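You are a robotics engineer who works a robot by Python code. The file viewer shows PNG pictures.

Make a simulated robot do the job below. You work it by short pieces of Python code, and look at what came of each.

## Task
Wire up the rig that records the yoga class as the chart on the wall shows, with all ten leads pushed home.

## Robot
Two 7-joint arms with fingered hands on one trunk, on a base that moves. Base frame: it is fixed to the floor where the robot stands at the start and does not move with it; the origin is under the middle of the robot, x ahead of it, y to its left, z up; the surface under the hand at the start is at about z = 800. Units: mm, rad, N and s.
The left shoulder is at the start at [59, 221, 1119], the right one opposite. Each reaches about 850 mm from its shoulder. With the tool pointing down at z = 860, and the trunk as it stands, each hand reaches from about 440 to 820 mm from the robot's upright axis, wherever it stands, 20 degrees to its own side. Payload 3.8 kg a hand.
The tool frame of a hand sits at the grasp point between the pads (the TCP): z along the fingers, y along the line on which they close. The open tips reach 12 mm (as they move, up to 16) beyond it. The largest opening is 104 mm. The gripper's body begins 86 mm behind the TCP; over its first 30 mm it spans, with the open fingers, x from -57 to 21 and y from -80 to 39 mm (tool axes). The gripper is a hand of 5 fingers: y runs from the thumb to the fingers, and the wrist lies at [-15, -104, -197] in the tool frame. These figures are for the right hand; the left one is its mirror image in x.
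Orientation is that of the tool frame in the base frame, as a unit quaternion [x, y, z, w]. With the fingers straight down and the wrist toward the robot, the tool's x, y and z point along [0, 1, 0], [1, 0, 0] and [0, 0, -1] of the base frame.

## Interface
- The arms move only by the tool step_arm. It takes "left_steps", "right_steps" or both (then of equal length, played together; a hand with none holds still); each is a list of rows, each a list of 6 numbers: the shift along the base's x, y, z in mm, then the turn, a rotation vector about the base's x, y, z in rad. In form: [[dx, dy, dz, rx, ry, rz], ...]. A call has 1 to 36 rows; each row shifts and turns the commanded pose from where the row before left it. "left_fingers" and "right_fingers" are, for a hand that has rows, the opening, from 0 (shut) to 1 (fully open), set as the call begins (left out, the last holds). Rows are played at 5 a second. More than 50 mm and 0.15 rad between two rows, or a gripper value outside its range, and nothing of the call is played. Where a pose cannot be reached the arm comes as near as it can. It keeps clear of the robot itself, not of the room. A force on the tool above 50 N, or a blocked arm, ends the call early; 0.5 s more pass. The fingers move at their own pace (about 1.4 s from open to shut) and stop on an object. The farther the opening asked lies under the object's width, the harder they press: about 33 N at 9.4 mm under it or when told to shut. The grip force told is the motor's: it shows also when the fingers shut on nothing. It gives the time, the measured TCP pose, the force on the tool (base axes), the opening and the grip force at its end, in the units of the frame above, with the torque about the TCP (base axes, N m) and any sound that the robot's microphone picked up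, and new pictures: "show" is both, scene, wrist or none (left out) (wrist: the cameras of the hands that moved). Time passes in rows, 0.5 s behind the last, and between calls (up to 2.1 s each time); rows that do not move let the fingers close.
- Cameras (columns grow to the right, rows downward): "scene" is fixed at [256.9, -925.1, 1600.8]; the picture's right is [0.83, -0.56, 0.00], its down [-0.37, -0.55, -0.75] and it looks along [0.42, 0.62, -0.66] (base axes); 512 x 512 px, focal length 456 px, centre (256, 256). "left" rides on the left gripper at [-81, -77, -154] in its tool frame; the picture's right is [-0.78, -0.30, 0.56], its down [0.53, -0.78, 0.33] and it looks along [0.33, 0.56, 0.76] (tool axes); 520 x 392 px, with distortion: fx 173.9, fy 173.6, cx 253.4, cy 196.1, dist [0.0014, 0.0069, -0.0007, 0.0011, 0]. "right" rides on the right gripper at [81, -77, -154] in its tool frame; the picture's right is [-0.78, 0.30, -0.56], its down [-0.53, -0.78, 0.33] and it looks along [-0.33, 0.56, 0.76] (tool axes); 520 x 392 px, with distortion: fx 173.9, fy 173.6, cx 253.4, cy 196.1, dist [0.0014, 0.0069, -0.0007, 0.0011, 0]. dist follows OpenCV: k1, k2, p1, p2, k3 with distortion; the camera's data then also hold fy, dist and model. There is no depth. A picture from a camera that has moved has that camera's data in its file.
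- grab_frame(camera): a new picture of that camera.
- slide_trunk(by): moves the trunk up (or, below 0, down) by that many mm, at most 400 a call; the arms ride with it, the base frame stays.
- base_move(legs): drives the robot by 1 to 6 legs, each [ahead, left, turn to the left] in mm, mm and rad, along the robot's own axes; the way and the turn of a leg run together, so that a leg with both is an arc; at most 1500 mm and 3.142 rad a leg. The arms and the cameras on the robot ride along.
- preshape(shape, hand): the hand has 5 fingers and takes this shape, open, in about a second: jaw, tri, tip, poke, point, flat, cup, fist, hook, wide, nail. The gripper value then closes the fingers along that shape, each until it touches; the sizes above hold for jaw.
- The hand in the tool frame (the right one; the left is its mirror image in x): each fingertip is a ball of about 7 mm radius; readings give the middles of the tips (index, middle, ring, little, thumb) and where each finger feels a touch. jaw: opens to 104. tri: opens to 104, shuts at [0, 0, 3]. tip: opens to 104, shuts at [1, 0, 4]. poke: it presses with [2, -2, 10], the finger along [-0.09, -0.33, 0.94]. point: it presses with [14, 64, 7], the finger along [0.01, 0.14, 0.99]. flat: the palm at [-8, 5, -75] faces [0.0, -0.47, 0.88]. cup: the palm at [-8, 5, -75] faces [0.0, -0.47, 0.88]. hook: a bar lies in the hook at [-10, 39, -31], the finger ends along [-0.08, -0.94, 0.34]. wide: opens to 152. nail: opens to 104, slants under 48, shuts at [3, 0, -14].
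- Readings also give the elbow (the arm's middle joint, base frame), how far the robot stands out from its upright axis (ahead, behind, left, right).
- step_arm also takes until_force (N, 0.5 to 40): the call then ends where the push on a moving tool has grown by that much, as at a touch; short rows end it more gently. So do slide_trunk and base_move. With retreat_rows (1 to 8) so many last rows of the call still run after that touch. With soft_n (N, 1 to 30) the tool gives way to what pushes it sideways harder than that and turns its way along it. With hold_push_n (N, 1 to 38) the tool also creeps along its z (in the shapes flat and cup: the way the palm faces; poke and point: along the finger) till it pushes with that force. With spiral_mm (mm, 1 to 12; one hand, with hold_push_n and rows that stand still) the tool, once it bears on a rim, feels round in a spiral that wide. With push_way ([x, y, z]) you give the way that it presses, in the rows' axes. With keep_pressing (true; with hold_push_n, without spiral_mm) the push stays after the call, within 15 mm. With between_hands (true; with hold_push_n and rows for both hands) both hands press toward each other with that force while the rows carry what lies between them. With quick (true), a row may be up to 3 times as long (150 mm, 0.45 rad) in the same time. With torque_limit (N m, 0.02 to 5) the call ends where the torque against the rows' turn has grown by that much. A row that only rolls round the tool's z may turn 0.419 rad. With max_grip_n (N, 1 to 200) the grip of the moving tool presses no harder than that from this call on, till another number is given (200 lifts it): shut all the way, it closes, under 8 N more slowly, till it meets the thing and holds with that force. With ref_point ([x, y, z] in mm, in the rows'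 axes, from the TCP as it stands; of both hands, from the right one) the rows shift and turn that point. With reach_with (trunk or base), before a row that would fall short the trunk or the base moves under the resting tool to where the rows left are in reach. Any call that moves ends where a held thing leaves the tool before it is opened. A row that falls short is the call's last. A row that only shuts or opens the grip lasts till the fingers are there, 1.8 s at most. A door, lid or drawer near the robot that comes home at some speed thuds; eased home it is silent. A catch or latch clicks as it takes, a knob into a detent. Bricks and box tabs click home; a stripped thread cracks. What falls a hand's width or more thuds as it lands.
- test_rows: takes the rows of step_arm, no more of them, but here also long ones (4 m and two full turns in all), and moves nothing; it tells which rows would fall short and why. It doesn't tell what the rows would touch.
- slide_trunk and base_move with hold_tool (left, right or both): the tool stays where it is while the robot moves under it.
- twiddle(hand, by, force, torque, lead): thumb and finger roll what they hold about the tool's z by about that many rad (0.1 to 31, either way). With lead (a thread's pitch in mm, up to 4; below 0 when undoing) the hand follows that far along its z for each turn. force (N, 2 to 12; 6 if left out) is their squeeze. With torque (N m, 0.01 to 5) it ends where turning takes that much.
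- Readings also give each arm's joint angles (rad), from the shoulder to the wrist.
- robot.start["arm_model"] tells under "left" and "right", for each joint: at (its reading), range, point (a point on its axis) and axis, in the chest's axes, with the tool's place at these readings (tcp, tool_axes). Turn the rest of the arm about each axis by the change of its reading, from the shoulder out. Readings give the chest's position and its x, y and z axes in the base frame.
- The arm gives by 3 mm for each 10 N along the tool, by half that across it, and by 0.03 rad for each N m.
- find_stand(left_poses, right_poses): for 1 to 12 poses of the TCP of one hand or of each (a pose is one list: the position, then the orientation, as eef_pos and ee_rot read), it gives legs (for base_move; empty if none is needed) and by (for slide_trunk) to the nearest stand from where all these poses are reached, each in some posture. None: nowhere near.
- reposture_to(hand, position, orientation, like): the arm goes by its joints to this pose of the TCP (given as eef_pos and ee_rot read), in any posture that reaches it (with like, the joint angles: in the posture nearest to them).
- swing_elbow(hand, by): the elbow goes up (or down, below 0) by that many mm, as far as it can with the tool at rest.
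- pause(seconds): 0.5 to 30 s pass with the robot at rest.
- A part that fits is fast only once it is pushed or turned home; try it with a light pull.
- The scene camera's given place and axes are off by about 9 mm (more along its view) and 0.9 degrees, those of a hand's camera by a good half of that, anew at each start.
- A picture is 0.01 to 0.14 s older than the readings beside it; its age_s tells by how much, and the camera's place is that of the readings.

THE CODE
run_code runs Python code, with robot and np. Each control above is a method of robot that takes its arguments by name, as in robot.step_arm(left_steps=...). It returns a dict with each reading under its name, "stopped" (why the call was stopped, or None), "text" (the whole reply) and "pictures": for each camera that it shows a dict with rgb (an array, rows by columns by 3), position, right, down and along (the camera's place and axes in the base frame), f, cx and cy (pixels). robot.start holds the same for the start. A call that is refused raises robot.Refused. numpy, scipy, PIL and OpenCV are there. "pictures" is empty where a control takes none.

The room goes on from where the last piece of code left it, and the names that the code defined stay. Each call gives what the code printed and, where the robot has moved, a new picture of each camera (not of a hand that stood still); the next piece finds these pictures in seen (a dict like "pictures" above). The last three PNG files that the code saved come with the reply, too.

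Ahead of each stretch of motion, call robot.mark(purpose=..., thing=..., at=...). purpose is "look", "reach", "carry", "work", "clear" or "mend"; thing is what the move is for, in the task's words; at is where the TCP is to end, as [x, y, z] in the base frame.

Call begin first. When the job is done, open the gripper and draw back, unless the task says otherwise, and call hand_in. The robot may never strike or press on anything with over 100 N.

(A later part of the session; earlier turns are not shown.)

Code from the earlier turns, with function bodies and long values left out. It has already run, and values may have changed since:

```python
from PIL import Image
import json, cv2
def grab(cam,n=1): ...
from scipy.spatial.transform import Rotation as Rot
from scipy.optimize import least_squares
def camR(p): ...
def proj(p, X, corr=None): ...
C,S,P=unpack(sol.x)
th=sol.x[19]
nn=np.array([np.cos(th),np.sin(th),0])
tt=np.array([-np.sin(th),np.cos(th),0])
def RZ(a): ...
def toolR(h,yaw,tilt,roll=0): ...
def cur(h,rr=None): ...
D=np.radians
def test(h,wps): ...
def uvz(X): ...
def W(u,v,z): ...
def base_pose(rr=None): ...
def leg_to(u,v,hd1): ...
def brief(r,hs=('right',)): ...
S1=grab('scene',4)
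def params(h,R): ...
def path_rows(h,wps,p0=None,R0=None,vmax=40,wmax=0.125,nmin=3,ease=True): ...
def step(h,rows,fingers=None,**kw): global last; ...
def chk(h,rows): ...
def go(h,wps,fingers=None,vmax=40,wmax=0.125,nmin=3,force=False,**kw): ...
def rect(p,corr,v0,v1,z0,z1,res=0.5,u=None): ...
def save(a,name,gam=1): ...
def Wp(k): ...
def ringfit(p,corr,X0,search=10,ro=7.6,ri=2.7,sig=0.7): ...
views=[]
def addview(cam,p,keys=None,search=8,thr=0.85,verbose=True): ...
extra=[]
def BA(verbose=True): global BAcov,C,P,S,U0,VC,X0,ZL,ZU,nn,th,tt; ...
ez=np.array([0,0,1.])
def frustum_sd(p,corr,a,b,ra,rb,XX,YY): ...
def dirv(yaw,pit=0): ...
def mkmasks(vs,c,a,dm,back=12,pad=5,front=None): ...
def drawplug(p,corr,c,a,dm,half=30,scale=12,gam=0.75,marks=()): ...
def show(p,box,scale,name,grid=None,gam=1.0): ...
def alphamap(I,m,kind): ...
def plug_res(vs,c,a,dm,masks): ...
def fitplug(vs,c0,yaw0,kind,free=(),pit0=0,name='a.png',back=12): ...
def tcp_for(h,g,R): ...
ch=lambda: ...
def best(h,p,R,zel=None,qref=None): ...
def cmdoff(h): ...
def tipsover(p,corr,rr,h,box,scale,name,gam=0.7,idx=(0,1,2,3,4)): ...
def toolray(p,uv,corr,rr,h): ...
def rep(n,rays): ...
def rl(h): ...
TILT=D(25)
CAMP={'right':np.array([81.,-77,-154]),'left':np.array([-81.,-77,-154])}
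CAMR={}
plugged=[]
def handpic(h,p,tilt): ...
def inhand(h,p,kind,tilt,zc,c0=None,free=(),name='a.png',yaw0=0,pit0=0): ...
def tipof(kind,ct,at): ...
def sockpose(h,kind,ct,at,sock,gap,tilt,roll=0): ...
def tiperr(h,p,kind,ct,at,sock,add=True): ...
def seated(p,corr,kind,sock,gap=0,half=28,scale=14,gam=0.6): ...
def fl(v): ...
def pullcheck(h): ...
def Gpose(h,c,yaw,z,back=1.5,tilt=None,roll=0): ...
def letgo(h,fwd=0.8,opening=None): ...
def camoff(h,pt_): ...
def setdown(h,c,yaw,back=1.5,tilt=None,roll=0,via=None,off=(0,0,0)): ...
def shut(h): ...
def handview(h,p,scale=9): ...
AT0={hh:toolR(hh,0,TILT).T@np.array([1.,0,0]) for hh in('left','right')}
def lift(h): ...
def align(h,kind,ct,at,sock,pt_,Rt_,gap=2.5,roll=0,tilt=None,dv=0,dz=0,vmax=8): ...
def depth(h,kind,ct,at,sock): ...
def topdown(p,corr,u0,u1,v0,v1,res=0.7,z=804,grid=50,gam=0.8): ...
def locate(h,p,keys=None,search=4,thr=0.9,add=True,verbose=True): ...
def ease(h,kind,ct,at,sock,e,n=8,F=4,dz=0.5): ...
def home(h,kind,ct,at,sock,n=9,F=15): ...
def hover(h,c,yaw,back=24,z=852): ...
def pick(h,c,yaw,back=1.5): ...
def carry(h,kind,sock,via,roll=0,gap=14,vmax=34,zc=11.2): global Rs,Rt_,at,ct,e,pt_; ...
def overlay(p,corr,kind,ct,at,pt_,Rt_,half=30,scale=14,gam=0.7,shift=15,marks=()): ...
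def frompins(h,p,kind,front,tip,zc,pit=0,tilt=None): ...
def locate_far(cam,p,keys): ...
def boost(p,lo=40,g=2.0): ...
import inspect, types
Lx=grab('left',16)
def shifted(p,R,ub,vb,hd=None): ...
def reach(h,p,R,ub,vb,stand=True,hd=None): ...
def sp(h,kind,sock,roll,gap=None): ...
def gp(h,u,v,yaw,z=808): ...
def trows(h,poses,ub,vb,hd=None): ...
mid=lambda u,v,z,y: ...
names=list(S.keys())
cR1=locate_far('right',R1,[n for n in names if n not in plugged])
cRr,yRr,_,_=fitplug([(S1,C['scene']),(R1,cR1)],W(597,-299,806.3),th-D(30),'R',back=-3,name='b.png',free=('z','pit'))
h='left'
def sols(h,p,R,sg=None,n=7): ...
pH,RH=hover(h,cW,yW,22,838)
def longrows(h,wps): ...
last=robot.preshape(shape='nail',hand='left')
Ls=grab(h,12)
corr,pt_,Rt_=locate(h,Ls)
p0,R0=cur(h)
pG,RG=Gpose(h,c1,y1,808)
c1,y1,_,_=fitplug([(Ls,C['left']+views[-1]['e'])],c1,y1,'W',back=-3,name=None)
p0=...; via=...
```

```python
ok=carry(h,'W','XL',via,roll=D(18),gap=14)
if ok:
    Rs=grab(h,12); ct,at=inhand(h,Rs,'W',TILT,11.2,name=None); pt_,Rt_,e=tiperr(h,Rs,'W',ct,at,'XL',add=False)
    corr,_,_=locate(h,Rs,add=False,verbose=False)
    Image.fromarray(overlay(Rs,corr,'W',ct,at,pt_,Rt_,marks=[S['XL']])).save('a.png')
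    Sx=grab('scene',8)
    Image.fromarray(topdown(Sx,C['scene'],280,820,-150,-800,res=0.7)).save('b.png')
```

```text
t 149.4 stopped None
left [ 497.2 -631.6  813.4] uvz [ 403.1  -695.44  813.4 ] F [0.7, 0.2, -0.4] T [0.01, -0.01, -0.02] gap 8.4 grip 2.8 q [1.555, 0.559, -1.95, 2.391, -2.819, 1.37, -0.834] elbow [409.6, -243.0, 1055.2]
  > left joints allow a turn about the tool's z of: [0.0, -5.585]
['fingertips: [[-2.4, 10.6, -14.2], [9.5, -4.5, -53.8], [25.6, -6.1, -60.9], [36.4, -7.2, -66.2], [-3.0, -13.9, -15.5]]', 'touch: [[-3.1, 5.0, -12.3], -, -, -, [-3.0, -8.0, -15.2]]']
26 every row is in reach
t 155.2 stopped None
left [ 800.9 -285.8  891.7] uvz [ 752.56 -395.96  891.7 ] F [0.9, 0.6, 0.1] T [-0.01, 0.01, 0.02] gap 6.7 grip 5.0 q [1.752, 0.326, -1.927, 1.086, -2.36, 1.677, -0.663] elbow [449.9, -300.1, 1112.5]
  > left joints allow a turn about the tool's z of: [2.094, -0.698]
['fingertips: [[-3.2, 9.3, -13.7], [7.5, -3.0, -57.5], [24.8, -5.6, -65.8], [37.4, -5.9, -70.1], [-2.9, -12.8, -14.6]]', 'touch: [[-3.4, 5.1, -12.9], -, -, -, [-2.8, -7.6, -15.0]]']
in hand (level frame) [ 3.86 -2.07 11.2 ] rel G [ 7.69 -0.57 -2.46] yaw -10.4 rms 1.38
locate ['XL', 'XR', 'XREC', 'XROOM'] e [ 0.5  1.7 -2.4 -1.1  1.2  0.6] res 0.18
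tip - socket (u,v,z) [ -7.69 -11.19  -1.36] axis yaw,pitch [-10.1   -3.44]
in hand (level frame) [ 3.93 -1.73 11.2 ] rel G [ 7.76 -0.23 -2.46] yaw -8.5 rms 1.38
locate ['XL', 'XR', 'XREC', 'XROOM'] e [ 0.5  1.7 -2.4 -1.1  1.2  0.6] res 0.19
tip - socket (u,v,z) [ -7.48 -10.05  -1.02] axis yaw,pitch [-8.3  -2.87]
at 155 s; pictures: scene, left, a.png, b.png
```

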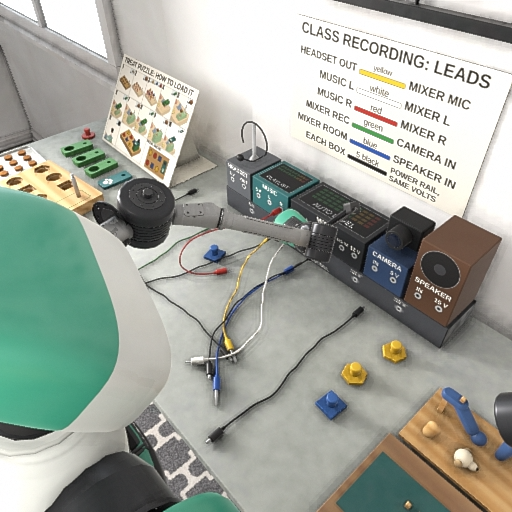

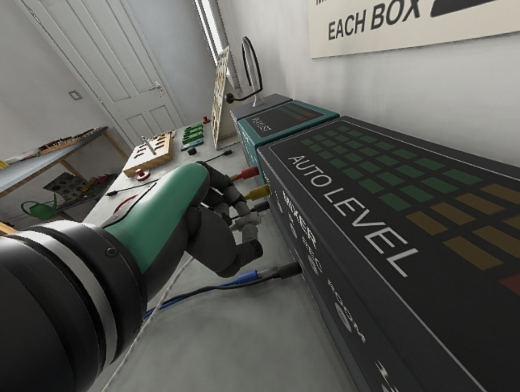

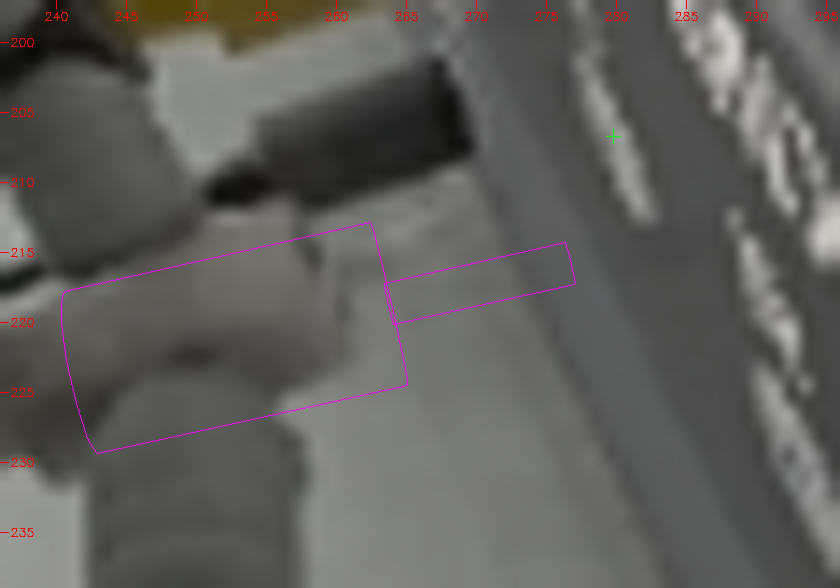

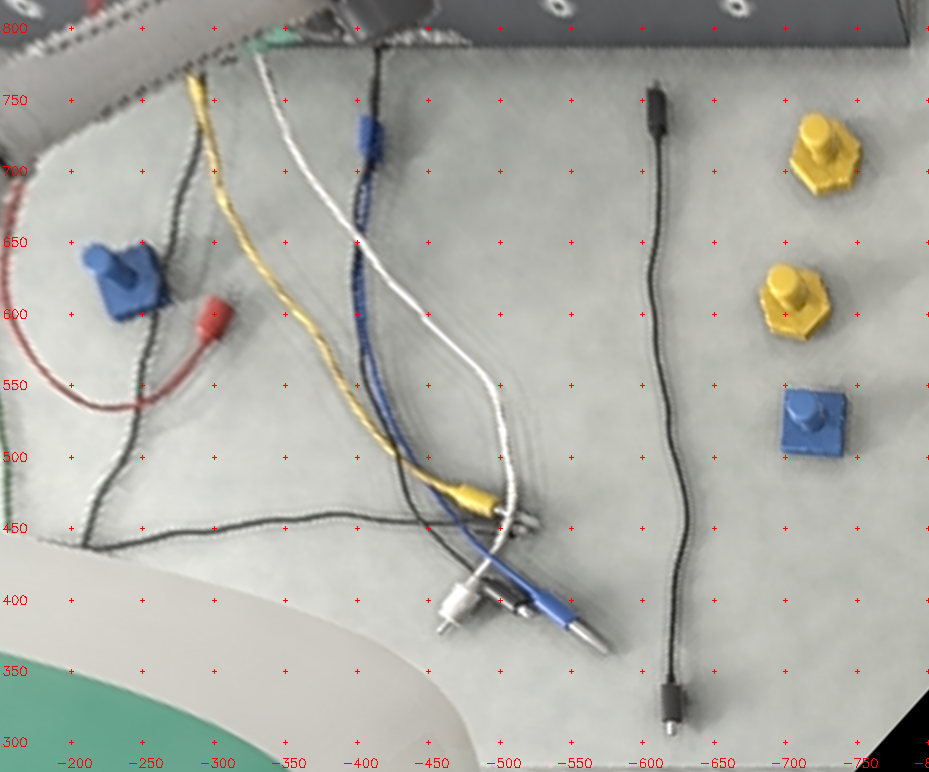

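```python
Rs=grab(h,30)
corr,pt_,Rt_=locate(h,Rs,add=False)
q=boost(Rs,40,3.2)
c0_=np.array([-2.6,-1.8,-9.9]); 
Image.fromarray(overlay(q,corr,'W',c0_,AT0[h],pt_,Rt_,half=30,scale=18,gam=1,marks=[S['XL']])).save('a.png')
show(q,(232,195,292,237),18,'b.png',5,1.0)
Sx=grab('scene',16); show(Sx,(170,320,260,410),12,'c.png',10,1.0)
```

```text
locate ['XL', 'XR', 'XREC', 'XROOM'] e [ 0.5  1.7 -2.4 -1.1  1.2  0.6] res 0.19
at 155 s; pictures: a.png, b.png, c.png
```

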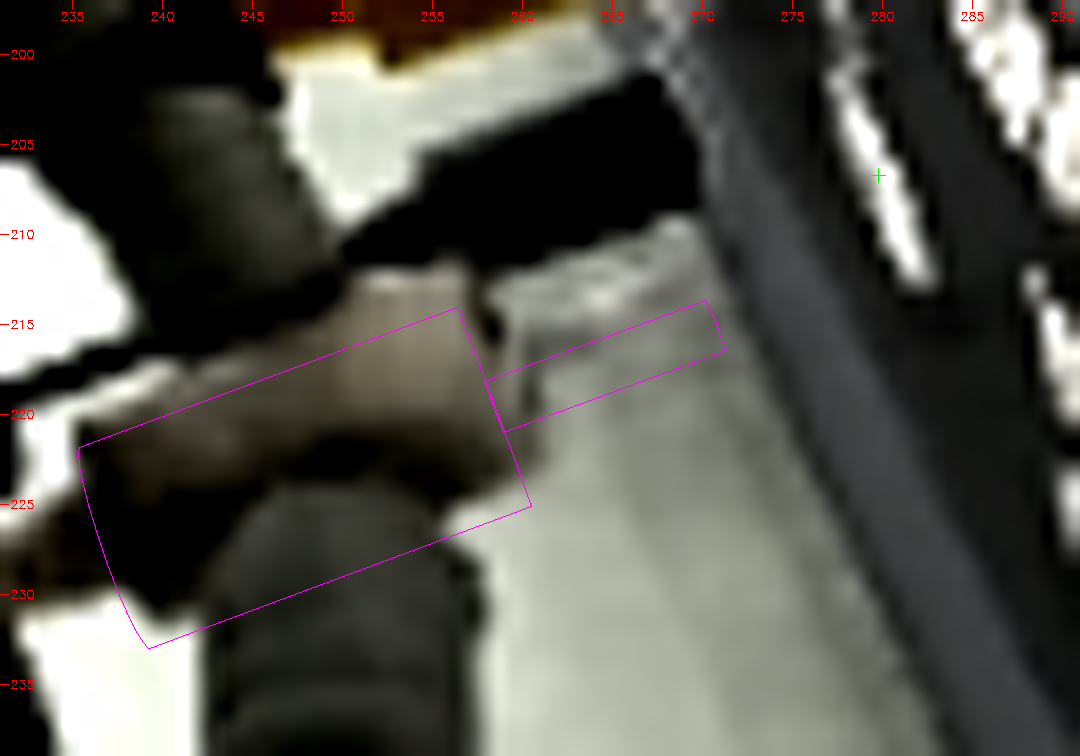

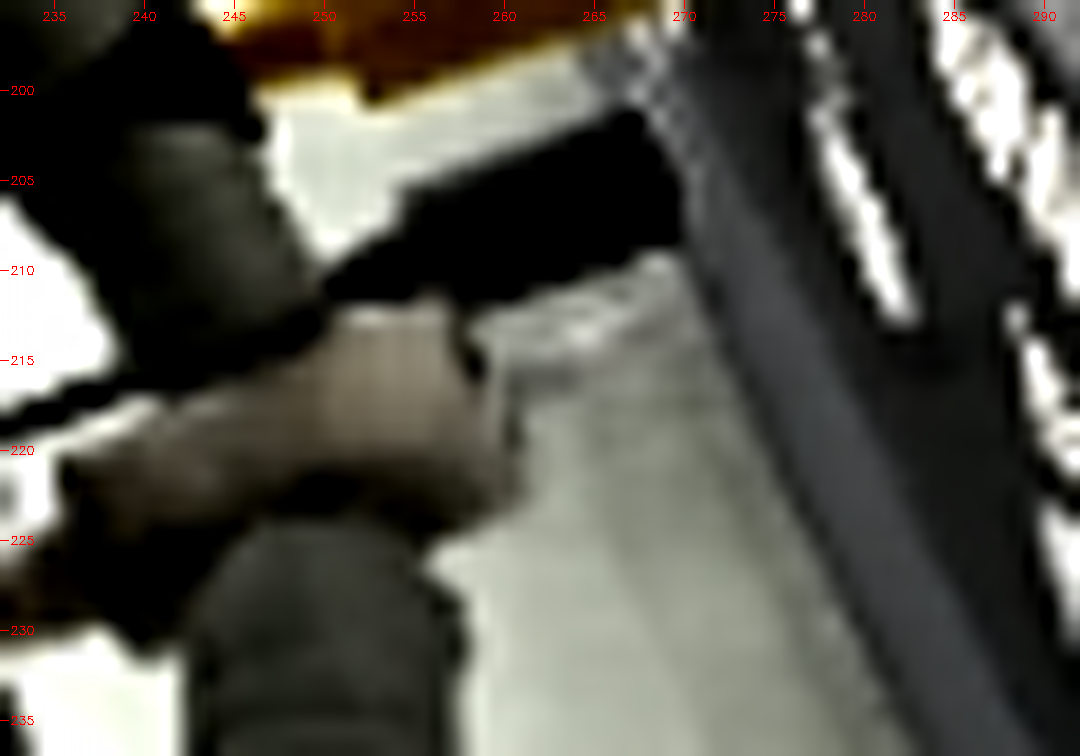

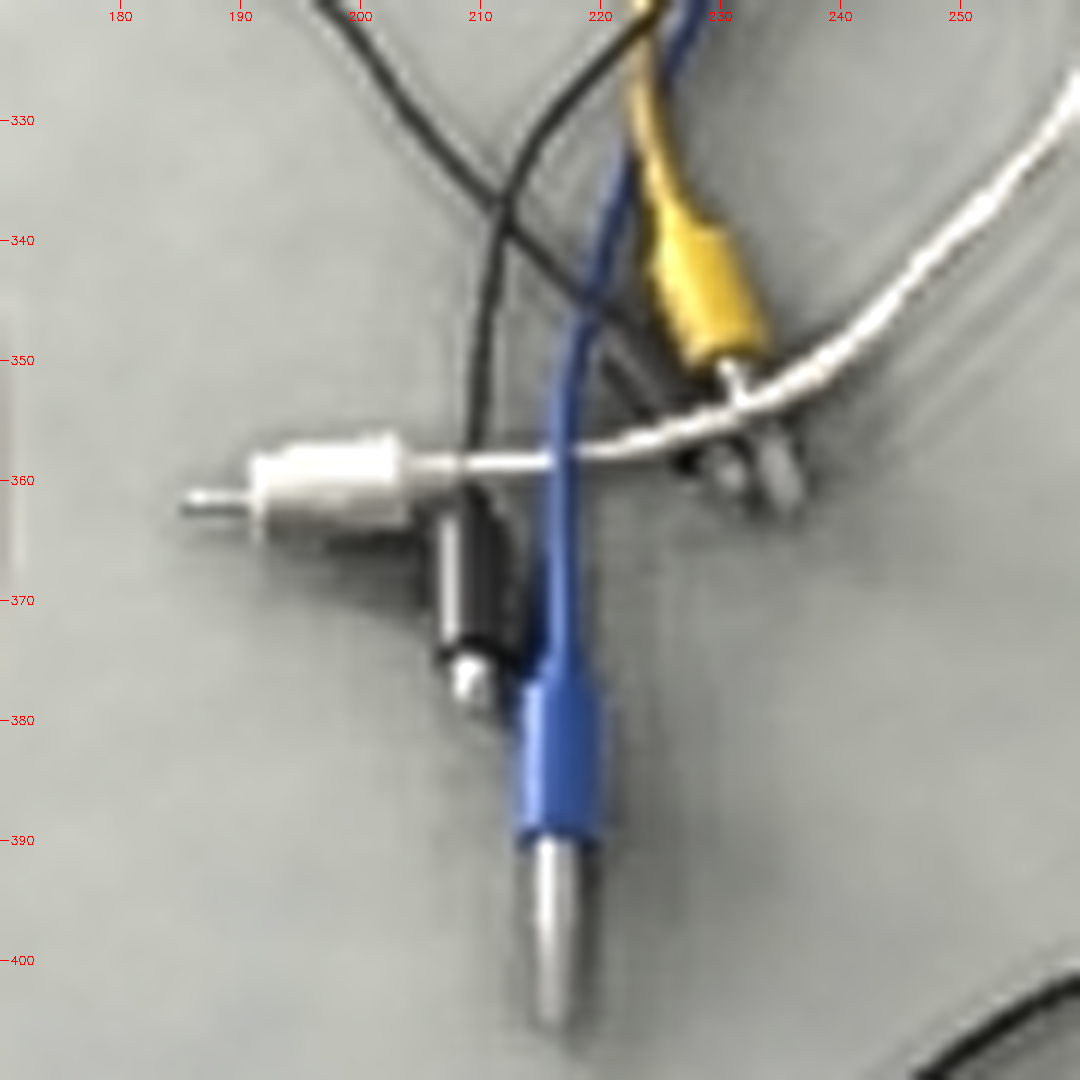

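```python
Rs=grab(h,60)
I=Rs['rgb'].astype(np.float32); x0,y0,x1,y1=232,200,282,236; sc=14
def up(a): return cv2.resize(a[y0:y1,x0:x1],None,fx=sc,fy=sc,interpolation=cv2.INTER_CUBIC)
def nm(a,lo,hi): return np.clip((a-lo)/(hi-lo)*255,0,255).astype(np.uint8)
lum=I.mean(2); c1_=I[...,2]-I[...,1]; c2_=I[...,0]-I[...,1]
print(np.round(lum[208:222,256:274]).astype(int))
A=np.vstack([np.hstack([nm(up(lum),50,115),nm(up(lum),80,110)]),np.hstack([nm(up(c1_),-9,2),nm(up(c2_),-4,7)])])
A=cv2.cvtColor(A,cv2.COLOR_GRAY2RGB)
for x in range(235,x1,5): cv2.putText(A,str(x),((x-x0)*sc-12,12),0,0.4,(255,0,0),1)
for y in range(205,y1,5): cv2.putText(A,str(y),(2,(y-y0)*sc+4),0,0.4,(255,0,0),1)
Image.fromarray(A).save('a.png')
```

```text
[[ 20  19  21  19  17  16  17  17  15  14  11  15  27  42  55  60  58  61]
 [ 20  20  20  20  17  15  16  15  18  22  35  66  89  72  56  60  59  60]
 [ 23  18  18  18  17  19  29  39  56  66  73  79  82  80  59  52  57  59]
 [ 53  28  17  23  38  57  73  84  89  84  75  83  82  78  67  48  54  60]
 [ 76  49  54  74  83  85  84  87  88  95  94  83  76  73  72  55  54  60]
 [ 73  52  76  86  87  85  84  95 105  93  79  71  71  74  77  64  54  58]
 [ 76  51  51  85  85  85  89  86  90  85  78  76  76  73  69  65  52  56]
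 [ 77  61  39  75  71  71  71  71  77  77  79  80  76  71  69  70  59  54]
 [ 76  70  58  76  62  67  69  69  76  80  81  82  77  74  71  71  67  52]
 [ 70  69  66  77  64  74  80  82  80  77  78  78  75  72  67  70  68  59]
 [ 66  67  70  74  58  83  87  85  80  78  80  79  77  76  73  74  74  63]
 [ 62  64  67  70  55  76  87  87  82  76  79  79  82  79  75  72  74  68]
 [ 57  58  62  64  64  79  86  88  83  80  81  82  82  79  75  71  71  70]
 [ 50  51  59  62  62  79  86  89  86  82  80  80  80  77  76  74  69  68]]
at 155 s; pictures: a.png
```

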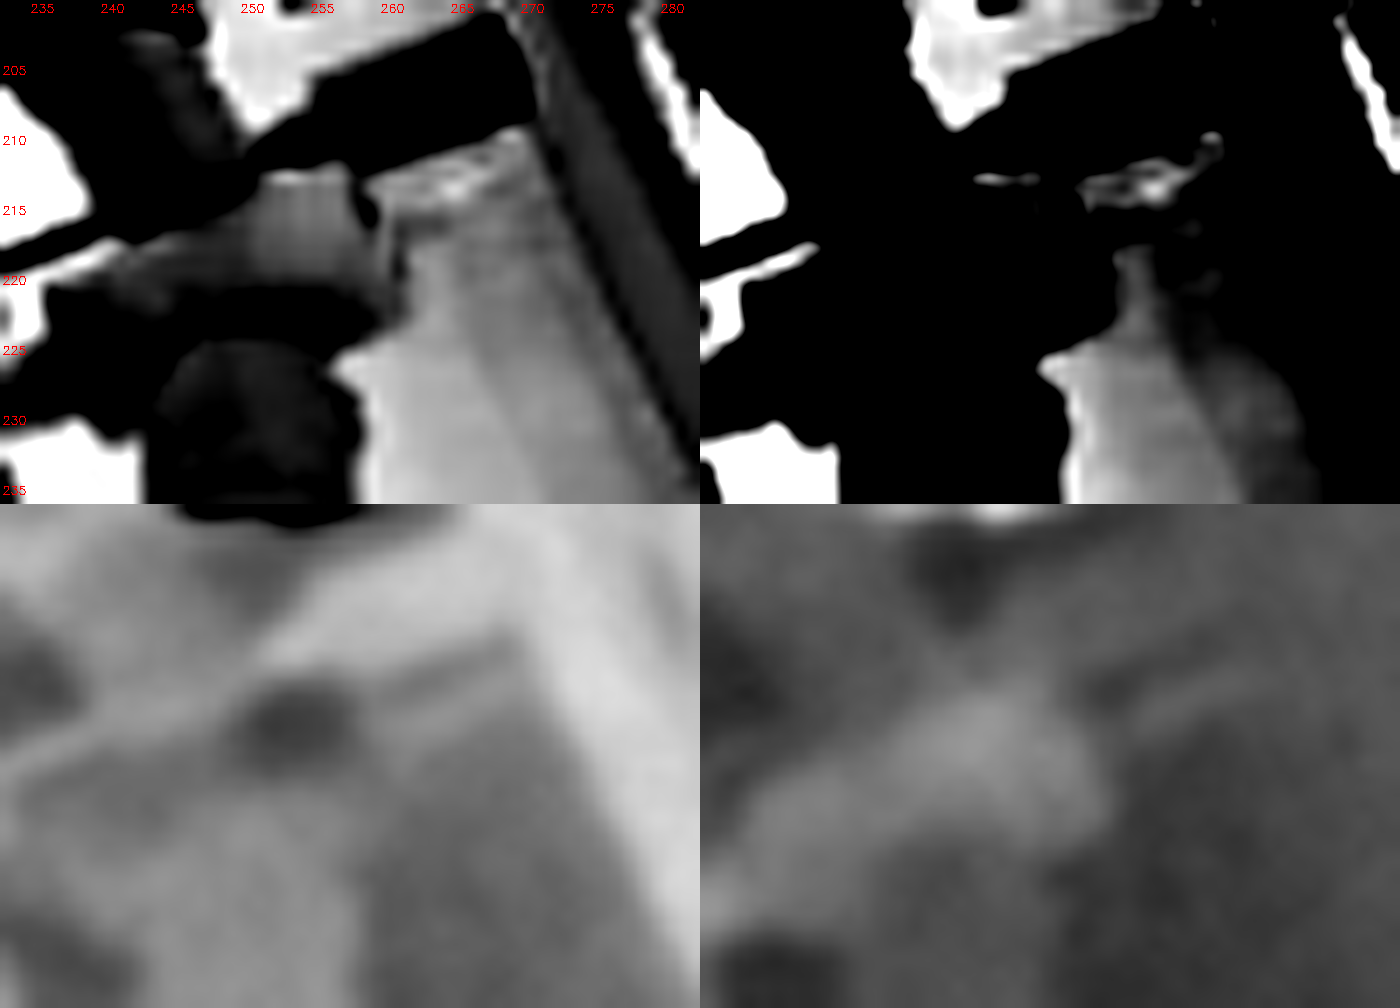

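```python
o={}
for k in ['XL','XR','XREC','XROOM','X12','P4']:
    f=ringfit(Rs,C[h],S[k],4)
    if f is not None: print(k,f[0],round(f[1],2),f[2],proj(Rs,S[k],C[h])[0]); 
    if f is not None and f[1]>0.9: o[k]=f[0]
lv=[dict(p=v['p'],o=v['o'],mv=i>=18) for i,v in enumerate(views) if v['cam']=='left']
print(len(lv),[ (len(v['o']),v['mv']) for v in lv])
def moved(p,b):
    q=dict(p); Rz=RZ(b[2]); c=np.r_[base_pose()[0],0]
    q['position']=c+Rz@(np.array(p['position'])-c)+nn*b[0]+tt*b[1]+ez*b[3]
    for k in('right','down','along'): q[k]=Rz@np.array(p[k])
    return q
def calib(sb,vs):
    def f(x):
        r=[x[:6]/[3,3,5,.005,.005,.005],x[6:10]/[sb,sb,sb/1000,sb/3]]
        for i,v in enumerate(vs):
            e=x[10+6*i:16+6*i]; p=moved(v['p'],x[6:10]) if v['mv'] else v['p']; ks=list(v['o'])
            r+=[((proj(p,np.array([S[k] for k in ks]),x[:6]+e)-np.array([v['o'][k] for k in ks]))/0.15).ravel(),e/[.5,.5,.5,.0015,.0015,.0015]]
        return np.concatenate(r)
    s=least_squares(f,np.r_[C['left'],np.zeros(4+6*len(vs))],x_scale='jac',loss='soft_l1',f_scale=2); x=s.x
    sd=np.sqrt(np.diag(np.linalg.inv(s.jac.T@s.jac)))
    print('cost',round(s.cost,1),'C',x[:6]*[1,1,1,1e3,1e3,1e3],'sd',sd[:6]*[1,1,1,1e3,1e3,1e3],'base',x[6:10]*[1,1,1e3,1],'sd',sd[6:10]*[1,1,1e3,1])
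    for i in range(len(vs)): print('   ',x[10+6*i:16+6*i]*[1,1,1,1e3,1e3,1e3])
    return x
vs=lv+[dict(p=Rs,o=o,mv=True)]
xa=calib(0.01,vs); xb=calib(3,vs)
```

```text
XL [279.86 206.91] 0.93 [2.73 0.29] [280.79 208.66]
XR [293.33 230.56] 0.94 [3.13 0.37] [294.78 233.28]
XREC [312.66 264.44] 0.94 [2.87 0.5 ] [314.6 268.1]
XROOM [342.68 316.65] 0.94 [2.98 0.91] [345.87 322.82]
6 [(16, False), (16, False), (10, False), (9, True), (11, True), (4, True)]
cost 29.8 C [ 2.98  3.87 -9.89  5.81  0.42  0.85] sd [0.37 0.56 0.43 1.29 1.05 0.78] base [ 0. -0. -0. -0.] sd [0.01 0.01 0.01 0.  ]
    [ 0.38 -0.62  0.36  0.81 -0.5   0.04]
    [ 0.11 -0.36  0.14  0.92  0.02 -0.42]
    [-0.24 -0.21  0.27  0.16 -2.38 -0.88]
    [-0.29 -0.05  0.01  0.34 -1.74  0.15]
    [-0.1  -0.27  0.99 -0.55  3.13 -0.36]
    [ 0.11  1.07 -1.17 -0.6   0.9   0.78]
    [ 0.11  1.07 -1.16 -0.59  0.9   0.77]
cost 19.3 C [ 2.01  2.97 -9.34  4.5   0.76  0.49] sd [0.43 0.66 0.57 1.29 1.01 0.9 ] base [ 0.01 -0.97 -1.84 -0.49] sd [0.46 1.02 1.3  0.65]
    [ 0.54 -0.45  0.12  1.08  0.66  0.86]
    [ 0.23 -0.21 -0.07  1.16  1.24  0.41]
    [-0.03 -0.12  0.16  0.15 -1.04  0.04]
    [-0.47  0.25  0.03 -1.37 -3.49  0.07]
    [-0.28  0.05  0.29 -0.39  1.08 -2.25]
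    [ 0.04  0.27 -0.3  -0.13  0.26  0.26]
    [ 0.04  0.27 -0.3  -0.12  0.26  0.25]
at 155 s; pictures: none, as the robot has not moved
```

```python
C['left']=xb[:6].copy()
def locate(h,p,keys=None,search=5,thr=0.9,add=False,verbose=True,far=380):
    o={}
    for k in keys or [n for n in names if n not in plugged]:
        if np.linalg.norm(S[k]-p['position'])>far: continue
        try: f=ringfit(p,C[h],S[k],search)
        except Exception: f=None
        if f is not None and f[1]>thr and np.linalg.norm(f[2])<6.5: o[k]=f[0]
    e=np.zeros(6)
    for it in range(3):
        if not o: break
        ks=list(o); XS=np.array([S[k] for k in ks]); UV=np.array([o[k] for k in ks])
        s_=least_squares(lambda e:np.r_[((proj(p,XS,C[h]+e)-UV)/0.2).ravel(),e/[1.6,1.6,1.6,.002,.002,.002]],e,x_scale=[1,1,1,.003,.003,.003],loss='soft_l1',f_scale=2); e=s_.x
        rs=np.linalg.norm(s_.fun[:-6].reshape(-1,2)*.2,axis=1)
        if rs.max()<0.6: break
        o.pop(ks[int(rs.argmax())])
    if not o: e=np.zeros(6)
    corr=C[h]+e; Rc_=camR(p); cpos=p['position']+Rc_@corr[:3]; Rt=Rc_@Rot.from_rotvec(corr[3:]).as_matrix()
    Rtool=Rt@Rot.from_rotvec(C[h][3:]).as_matrix().T@CAMR[h].T
    ptool=cpos-Rtool@(CAMP[h]+CAMR[h]@C[h][:3])
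    if verbose: print('locate',list(o),'true - reading (uvz)',uvz(ptool-cur(h)[0]),'res',rs.max().round(2) if o else None)
    return corr,ptool,Rtool
for pit in(0,6):
    ct,at=frompins(h,Rs,'W',(258.8,216.4),(270.7,211.3),12.2,pit=D(pit)); pt_,Rt_,e=tiperr(h,Rs,'W',ct,at,'XL',add=False)
pT,RT=sockpose(h,'W',ct,at,'XL',3,TILT,D(18)); print(uvz(pT-pt_),np.degrees(Rot.from_matrix(RT@Rt_.T).as_rotvec()))
```

```text
pin length 14.0 centre [-0.78 -0.06 12.2 ] yaw 3.3
locate ['XL', 'XR', 'XREC', 'XROOM'] true - reading (uvz) [ 0.03 -3.81 -1.54] res 0.19
tip - socket (u,v,z) [-11.47  -3.25   1.69] axis yaw,pitch [2.94 0.73]
pin length 13.8 centre [-0.75 -0.04 12.18] yaw 0.2
locate ['XL', 'XR', 'XREC', 'XROOM'] true - reading (uvz) [ 0.03 -3.81 -1.54] res 0.19
tip - socket (u,v,z) [-11.54  -5.42   3.87] axis yaw,pitch [-1.9   5.58]
[ 7.15  4.6  -1.34] [-0.6   5.55  1.91]
at 155 s; pictures: none, as the robot has not moved
```

```python
ct,at=frompins(h,Rs,'W',(258.8,216.4),(270.7,211.3),12.2,pit=D(5))
align(h,'W',ct,at,'XL',pt_,Rt_,gap=3,roll=D(18)); rl(h)
Rs=grab(h,30); pt_,Rt_,e=tiperr(h,Rs,'W',ct,at,'XL',add=False); corr=locate(h,Rs,verbose=False)[0]
Image.fromarray(overlay(boost(Rs,30,2.6),corr,'W',ct,at,pt_,Rt_,half=30,scale=18,gam=1,marks=[S['XL']])).save('a.png')
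```

```text
pin length 13.8 centre [-0.77 -0.05 12.18] yaw 0.7
t 156.5 stopped None
left [ 808.4 -280.2  889.1] uvz [ 760.77 -391.47  889.1 ] F [0.9, -0.9, 0.4] T [-0.01, 0.01, -0.01] gap 6.6 grip 4.2 q [1.737, 0.258, -1.92, 0.927, -2.32, 1.663, -0.782] elbow [454.3, -318.5, 1106.9]
  > left joints allow a turn about the tool's z of: [2.094, -0.349]
['fingertips: [[-4.3, 9.9, -12.7], [7.9, -2.7, -56.1], [25.2, -4.8, -63.5], [36.5, -6.2, -69.4], [-3.1, -13.7, -15.2]]', 'touch: [[-3.8, 5.0, -13.2], -, -, -, [-3.2, -8.1, -13.6]]']
locate [] true - reading (uvz) [-0.36 -1.44 -0.31] res None
tip - socket (u,v,z) [-2.63  2.22  0.12] axis yaw,pitch [0.07 0.35]
at 157 s; pictures: scene, left, a.png
```

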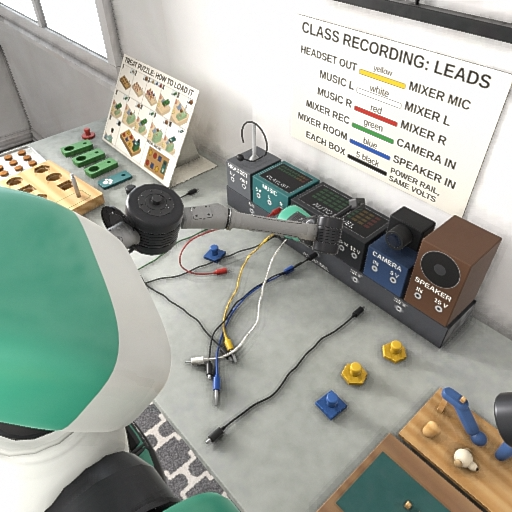

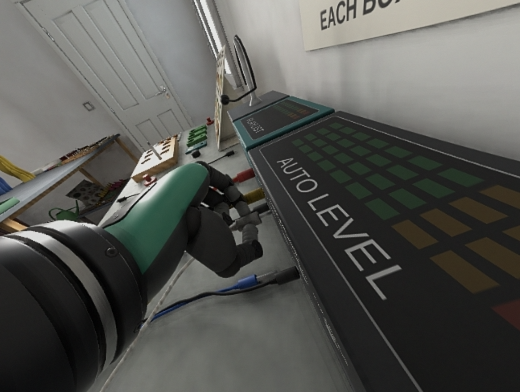

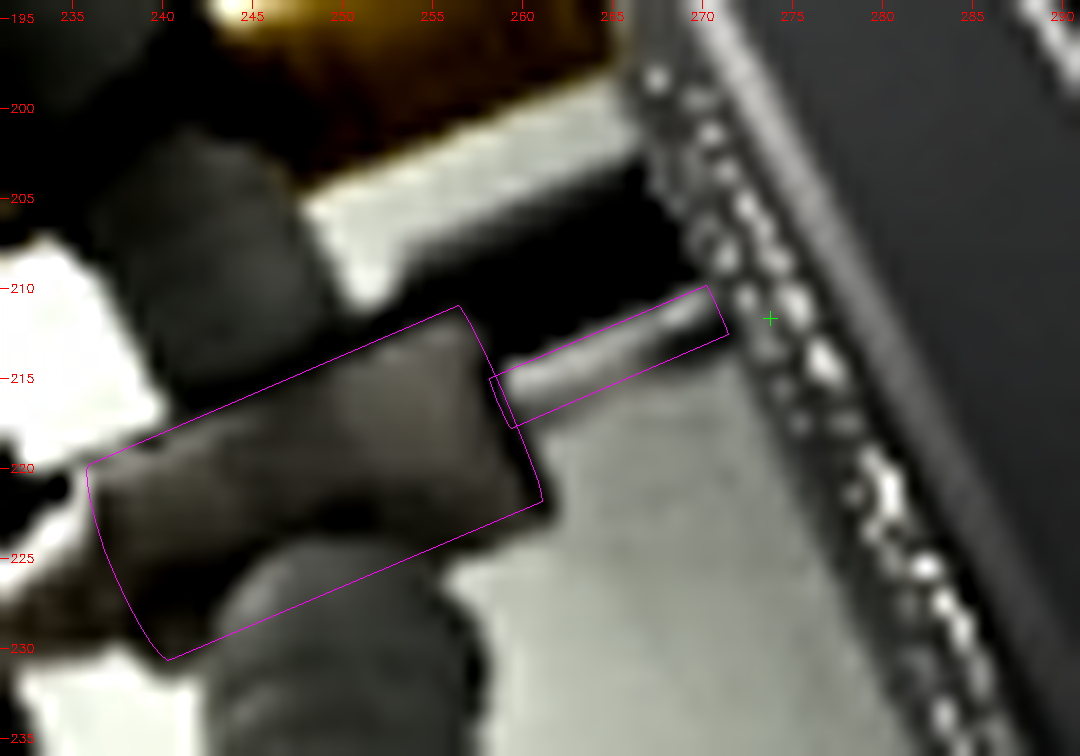

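```python
def picpose(h,p,e=np.zeros(6)):
    corr=C[h]+e; Rc_=camR(p); cpos=p['position']+Rc_@corr[:3]; Rt=Rc_@Rot.from_rotvec(corr[3:]).as_matrix()
    Rtool=Rt@Rot.from_rotvec(C[h][3:]).as_matrix().T@CAMR[h].T
    return cpos-Rtool@(CAMP[h]+CAMR[h]@C[h][:3]),Rtool
pp=vs[-1]['p']; _,pa,Ra=locate(h,pp,verbose=False); pb,Rb=picpose(h,pp); OFF=pa-pb; print('offset',uvz(OFF))
ct,at=frompins(h,Rs,'W',(259.0,217.0),(271.0,212.0),12.2,pit=D(5))
pb,Rb=picpose(h,Rs); e=uvz(pb+OFF+Rb@tipof('W',ct,at))-uvz(S['XL']); print(e, uvz(pb-cur(h)[0]))
ease(h,'W',ct,at,'XL',e,n=8,F=4,dz=0.3)
```

```text
offset [ 0.38 -2.71 -0.52]
pin length 13.8 centre [-0.79 -0.67 12.19] yaw 0.1
[-2.28 -1.34 -0.68] [-0.36 -1.44 -0.31]
t 158.8 stopped None
left [ 813.5 -278.8  891.2] uvz [ 766.02 -390.81  891.2 ] F [-1.5, -0.3, -0.7] T [0.02, 0.01, -0.02] gap 7.4 grip 5.5 q [1.731, 0.241, -1.92, 0.885, -2.32, 1.646, -0.798] elbow [456.6, -328.3, 1107.2]
  > left joints allow a turn about the tool's z of: [2.094, -0.349]
['mean force: [-1.09, -0.45, 0.04]', 'fingertips: [[-3.4, 9.1, -14.0], [9.0, -2.8, -57.1], [24.6, -4.4, -65.3], [36.8, -6.8, -69.4], [-3.1, -12.6, -15.4]]', 'touch: [[-3.1, 5.1, -14.1], -, -, -, [-2.5, -7.9, -15.1]]']
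tip by readings [2.9  3.43 2.34]
at 159 s; pictures: scene, left
```

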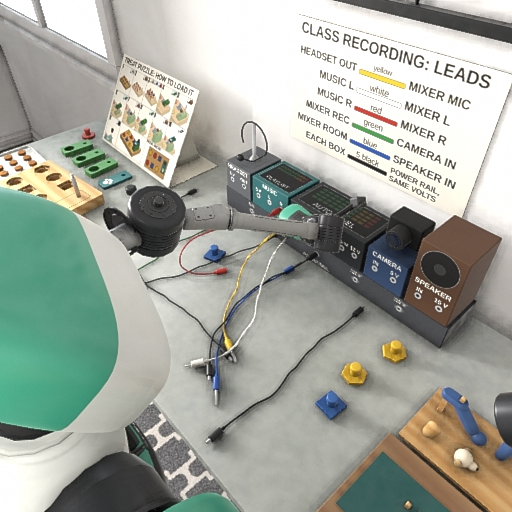

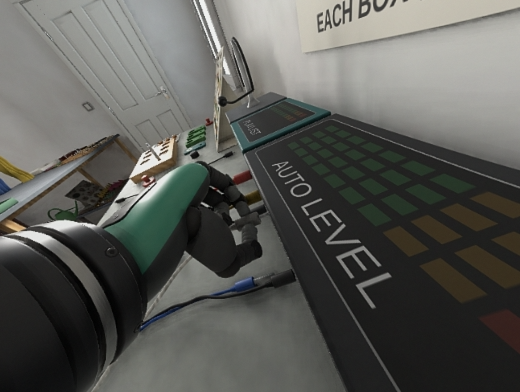

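```python
Rs=grab(h,16); pb,Rb=picpose(h,Rs)
Image.fromarray(overlay(boost(Rs,30,2.6),C[h],'W',ct,at,pb,Rb,half=30,scale=18,gam=1,marks=[S['XL']-OFF])).save('a.png')
print(uvz(pb+OFF+Rb@tipof('W',ct,at))-uvz(S['XL']))
```

```text
[ 3.85 -0.01  1.33]
at 159 s; pictures: a.png
```

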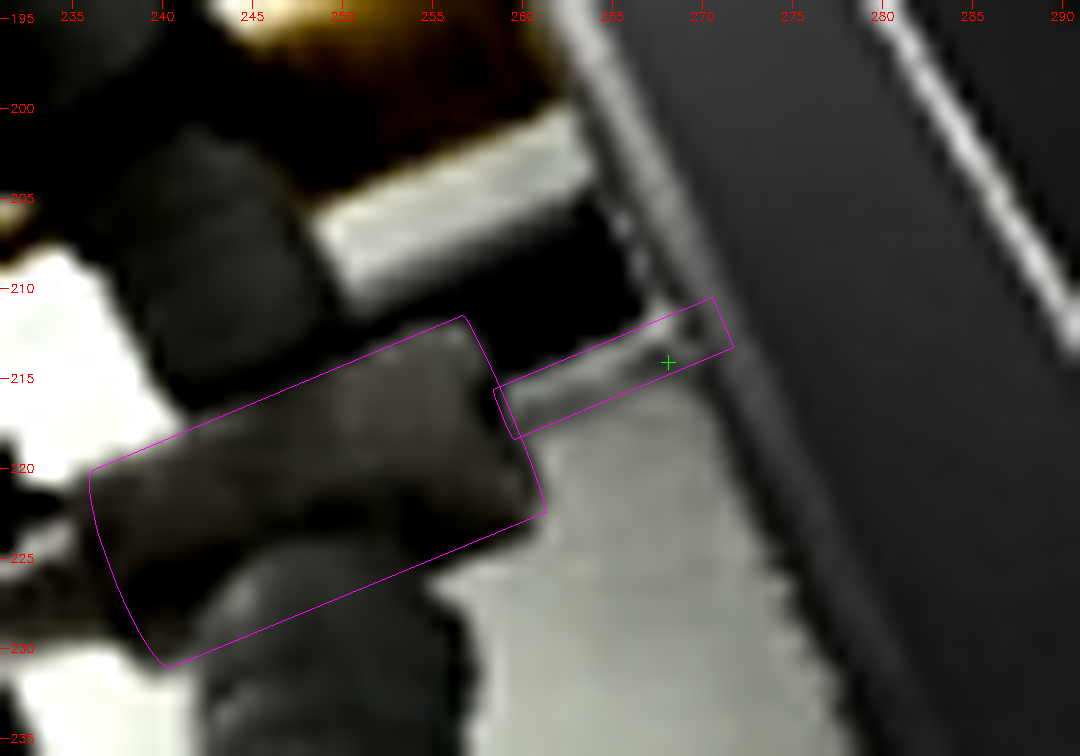

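```python
sn=home(h,'W',ct,at,'XL',n=13,F=17); print(sn)
Rs=grab(h,10); pb,Rb=picpose(h,Rs)
Image.fromarray(overlay(boost(Rs,30,2.6),C[h],'W',ct,at,pb,Rb,half=30,scale=18,gam=1,marks=[S['XL']-OFF])).save('a.png')
```

```text
t 161.9 stopped None
left [ 821.5 -277.3  890.2] uvz [ 774.15 -390.45  890.2 ] F [-15.0, -3.6, -0.7] T [0.04, -0.2, -0.09] gap 6.6 grip 20.1 q [1.714, 0.188, -1.916, 0.775, -2.313, 1.609, -0.841] elbow [457.5, -340.9, 1100.5]
  > left joints allow a turn about the tool's z of: [1.92, -0.175]
['mean force: [-10.57, -2.47, -1.25]', 'fingertips: [[-3.4, 9.1, -14.0], [8.7, -2.8, -58.2], [24.9, -3.0, -65.8], [37.0, -4.7, -70.0], [-1.4, -12.9, -16.0]]', 'touch: [[-4.2, 4.9, -12.5], -, -, -, [-1.2, -8.4, -14.1]]']
tip by readings [11.09  3.84  1.24]
False
at 162 s; pictures: scene, left, a.png
```

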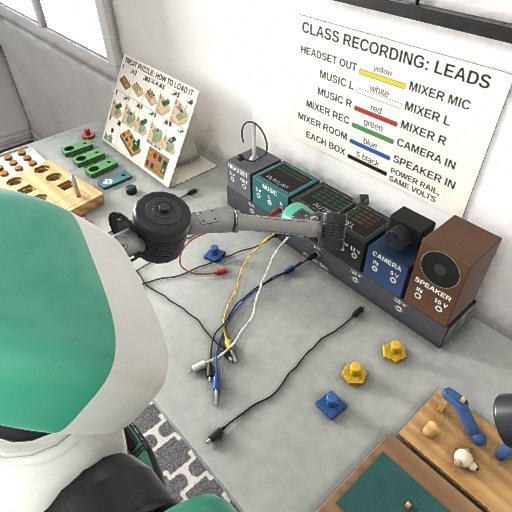

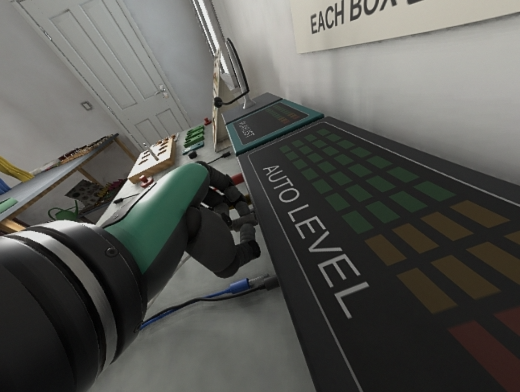

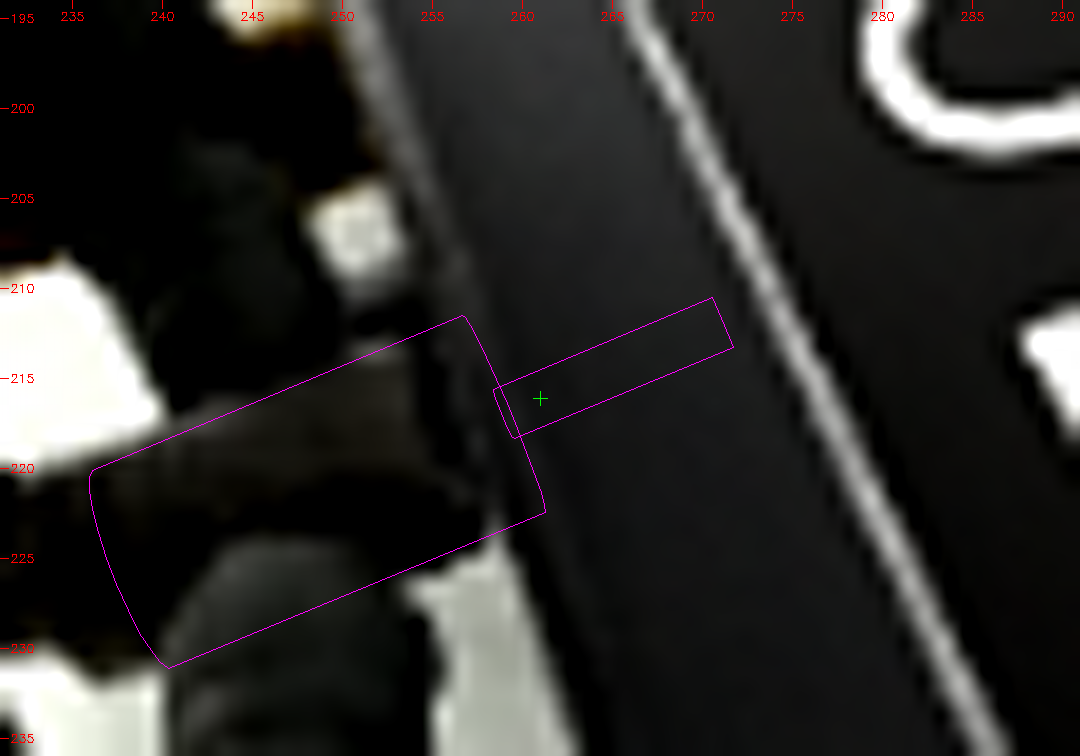

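```python
sn=home(h,'W',ct,at,'XL',n=9,F=20); print(sn)
Rs=grab(h,10); pb,Rb=picpose(h,Rs)
Image.fromarray(overlay(boost(Rs,15,2.8),C[h],'W',ct,at,pb,Rb,half=30,scale=18,gam=1,marks=[S['XL']-OFF])).save('a.png')
```

```text
t 164.1 stopped None
left [ 827.2 -277.   889.7] uvz [ 779.83 -390.96  889.7 ] F [-17.0, -3.9, -2.1] T [0.09, -0.24, -0.05] gap 6.6 grip 20.4 q [1.705, 0.161, -1.916, 0.714, -2.311, 1.59, -0.864] elbow [461.2, -349.7, 1097.5]
  > left joints allow a turn about the tool's z of: [1.92, -0.175]
  > heard: snap
['mean force: [-14.66, -3.4, -2.06]', 'fingertips: [[-3.4, 9.1, -14.0], [8.7, -2.8, -58.2], [24.9, -3.0, -65.8], [37.0, -4.7, -70.0], [-2.7, -13.0, -16.6]]', 'touch: [[-3.4, 5.7, -12.1], -, -, -, [-3.0, -8.2, -13.9]]']
tip by readings [16.78  3.44  0.76]
True
at 164 s; pictures: scene, left, a.png
```

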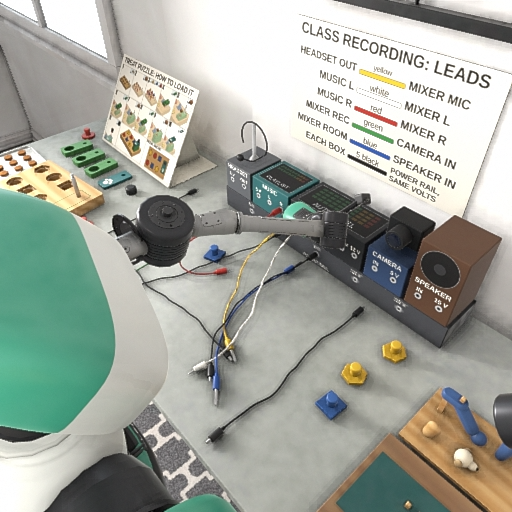

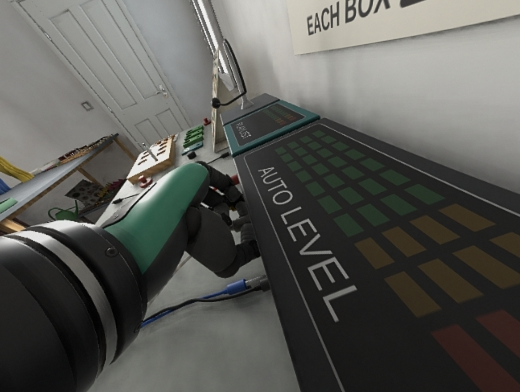

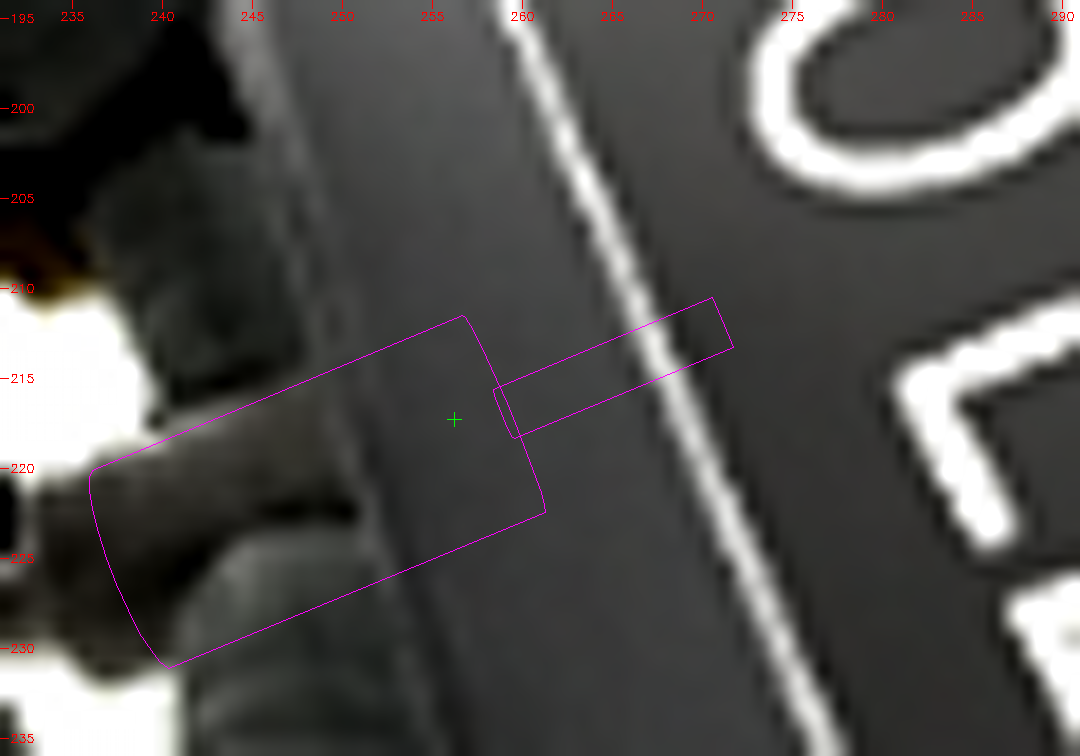

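```python
pullcheck(h); plugged.append('XL'); letgo(h)
from scipy.interpolate import splprep, splev, CubicSpline
from scipy.ndimage import distance_transform_edt, map_coordinates
def colmask(p,kind):
    I=p['rgb'].astype(float); r,g,b=I[...,0],I[...,1],I[...,2]; sm=I.mean(2)+15
    if kind=='R': return ((r-np.maximum(g,b))/sm>0.22)&(np.abs(g-b)/sm<0.18)
    if kind=='Y': return ((np.minimum(r,g)-b)/sm>0.3)
    if kind=='B': return ((b-np.maximum(r,g))/sm>0.22)
    if kind=='G': return ((g-np.maximum(r,b))/sm>0.15)
def trace(vs,kind,ctrl,fix=(0,-1),length=None,name='a.png'):
    DT=[distance_transform_edt(~colmask(p,kind)) for p,c in vs]; ctrl=np.array(ctrl,float); n=len(ctrl); fr=[i for i in range(n) if i not in [f%n for f in fix]]
    ts=np.linspace(0,1,80)
    def curve(x):
        c=ctrl.copy(); c[fr]=x.reshape(-1,3); return CubicSpline(np.linspace(0,1,n),c,bc_type='natural')(ts)
    def f(x):
        X=curve(x); r=[]
        for (p,c),d in zip(vs,DT):
            q=proj(p,X,c)-0.5; r.append(np.minimum(map_coordinates(d,[q[:,1],q[:,0]],order=1,mode='nearest'),25))
        sg=np.linalg.norm(np.diff(X,axis=0),axis=1); r.append((sg-sg.mean())*0.5); r.append(np.diff(X,2,axis=0).ravel()*0.7); r.append(np.maximum(801.8-X[:,2],0))
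        if length: r.append([(sg.sum()-length)*0.2])
        return np.concatenate(r)
    s=least_squares(f,ctrl[fr].ravel(),loss='soft_l1',diff_step=3e-4,max_nfev=80); X=curve(s.x)
    ims=[]
    for p,c in vs:
        q=proj(p,X,c); x0,y0=np.maximum(q.min(0)-15,0).astype(int); sz=int((q.max(0)-q.min(0)).max()+30); sc=600/sz
        im=np.zeros((sz,sz,3),np.uint8); cr=np.clip(p['rgb'],0,255)[y0:y0+sz,x0:x0+sz].astype(np.uint8); im[:cr.shape[0],:cr.shape[1]]=cr; im=cv2.resize(im,(600,600),interpolation=cv2.INTER_CUBIC)
        for a in (q-[x0,y0])*sc: cv2.circle(im,(int(a[0]),int(a[1])),1,(0,255,255),-1)
        ims.append(im)
    Image.fromarray(np.hstack(ims)).save(name); print('len',np.linalg.norm(np.diff(X,axis=0),axis=1).sum()); print(np.array([uvz(x) for x in X[::5]]).round())
    return X
XR_=trace([(S1,C['scene']),(R1,cR1),(Lx,C['left'])],'R',[S['MR']-nn*24,W(710,-300,895),W(655,-280,880),W(600,-265,860),W(550,-255,840),W(525,-262,818),W(545,-275,806),cRr-dirv(yRr)*12])
```

```text
t 165.4 stopped None
left [ 823.  -276.9  889.5] uvz [ 775.69 -390.27  889.5 ] F [4.9, -1.4, -2.6] T [0.01, 0.09, 0.0] gap 6.2 grip 19.9 q [1.721, 0.201, -1.916, 0.799, -2.313, 1.616, -0.838] elbow [462.4, -337.5, 1102.0]
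  > left joints allow a turn about the tool's z of: [2.094, -0.175]
moved back 4.1 mean F [-1.81, -2.11, -1.64]
t 167.1 stopped None
left [ 820.7 -277.   891.5] uvz [ 773.4  -390.04  891.5 ] F [-0.3, -0.3, -0.2] T [0.03, 0.01, -0.02] gap 26.0 grip 0.1 q [1.723, 0.204, -1.916, 0.803, -2.313, 1.618, -0.834] elbow [461.0, -335.6, 1104.0]
  > left joints allow a turn about the tool's z of: [1.92, -0.175]
len 392.76747151888713
[[ 765. -309.  900.]
 [ 741. -306.  898.]
 [ 717. -300.  896.]
 [ 693. -293.  897.]
 [ 667. -283.  899.]
 [ 640. -273.  902.]
 [ 612. -264.  904.]
 [ 582. -256.  904.]
 [ 553. -251.  898.]
 [ 529. -250.  885.]
 [ 517. -252.  864.]
 [ 516. -257.  841.]
 [ 526. -264.  822.]
 [ 544. -273.  810.]
 [ 561. -281.  804.]
 [ 575. -290.  804.]]
at 167 s; pictures: scene, left, a.png
```

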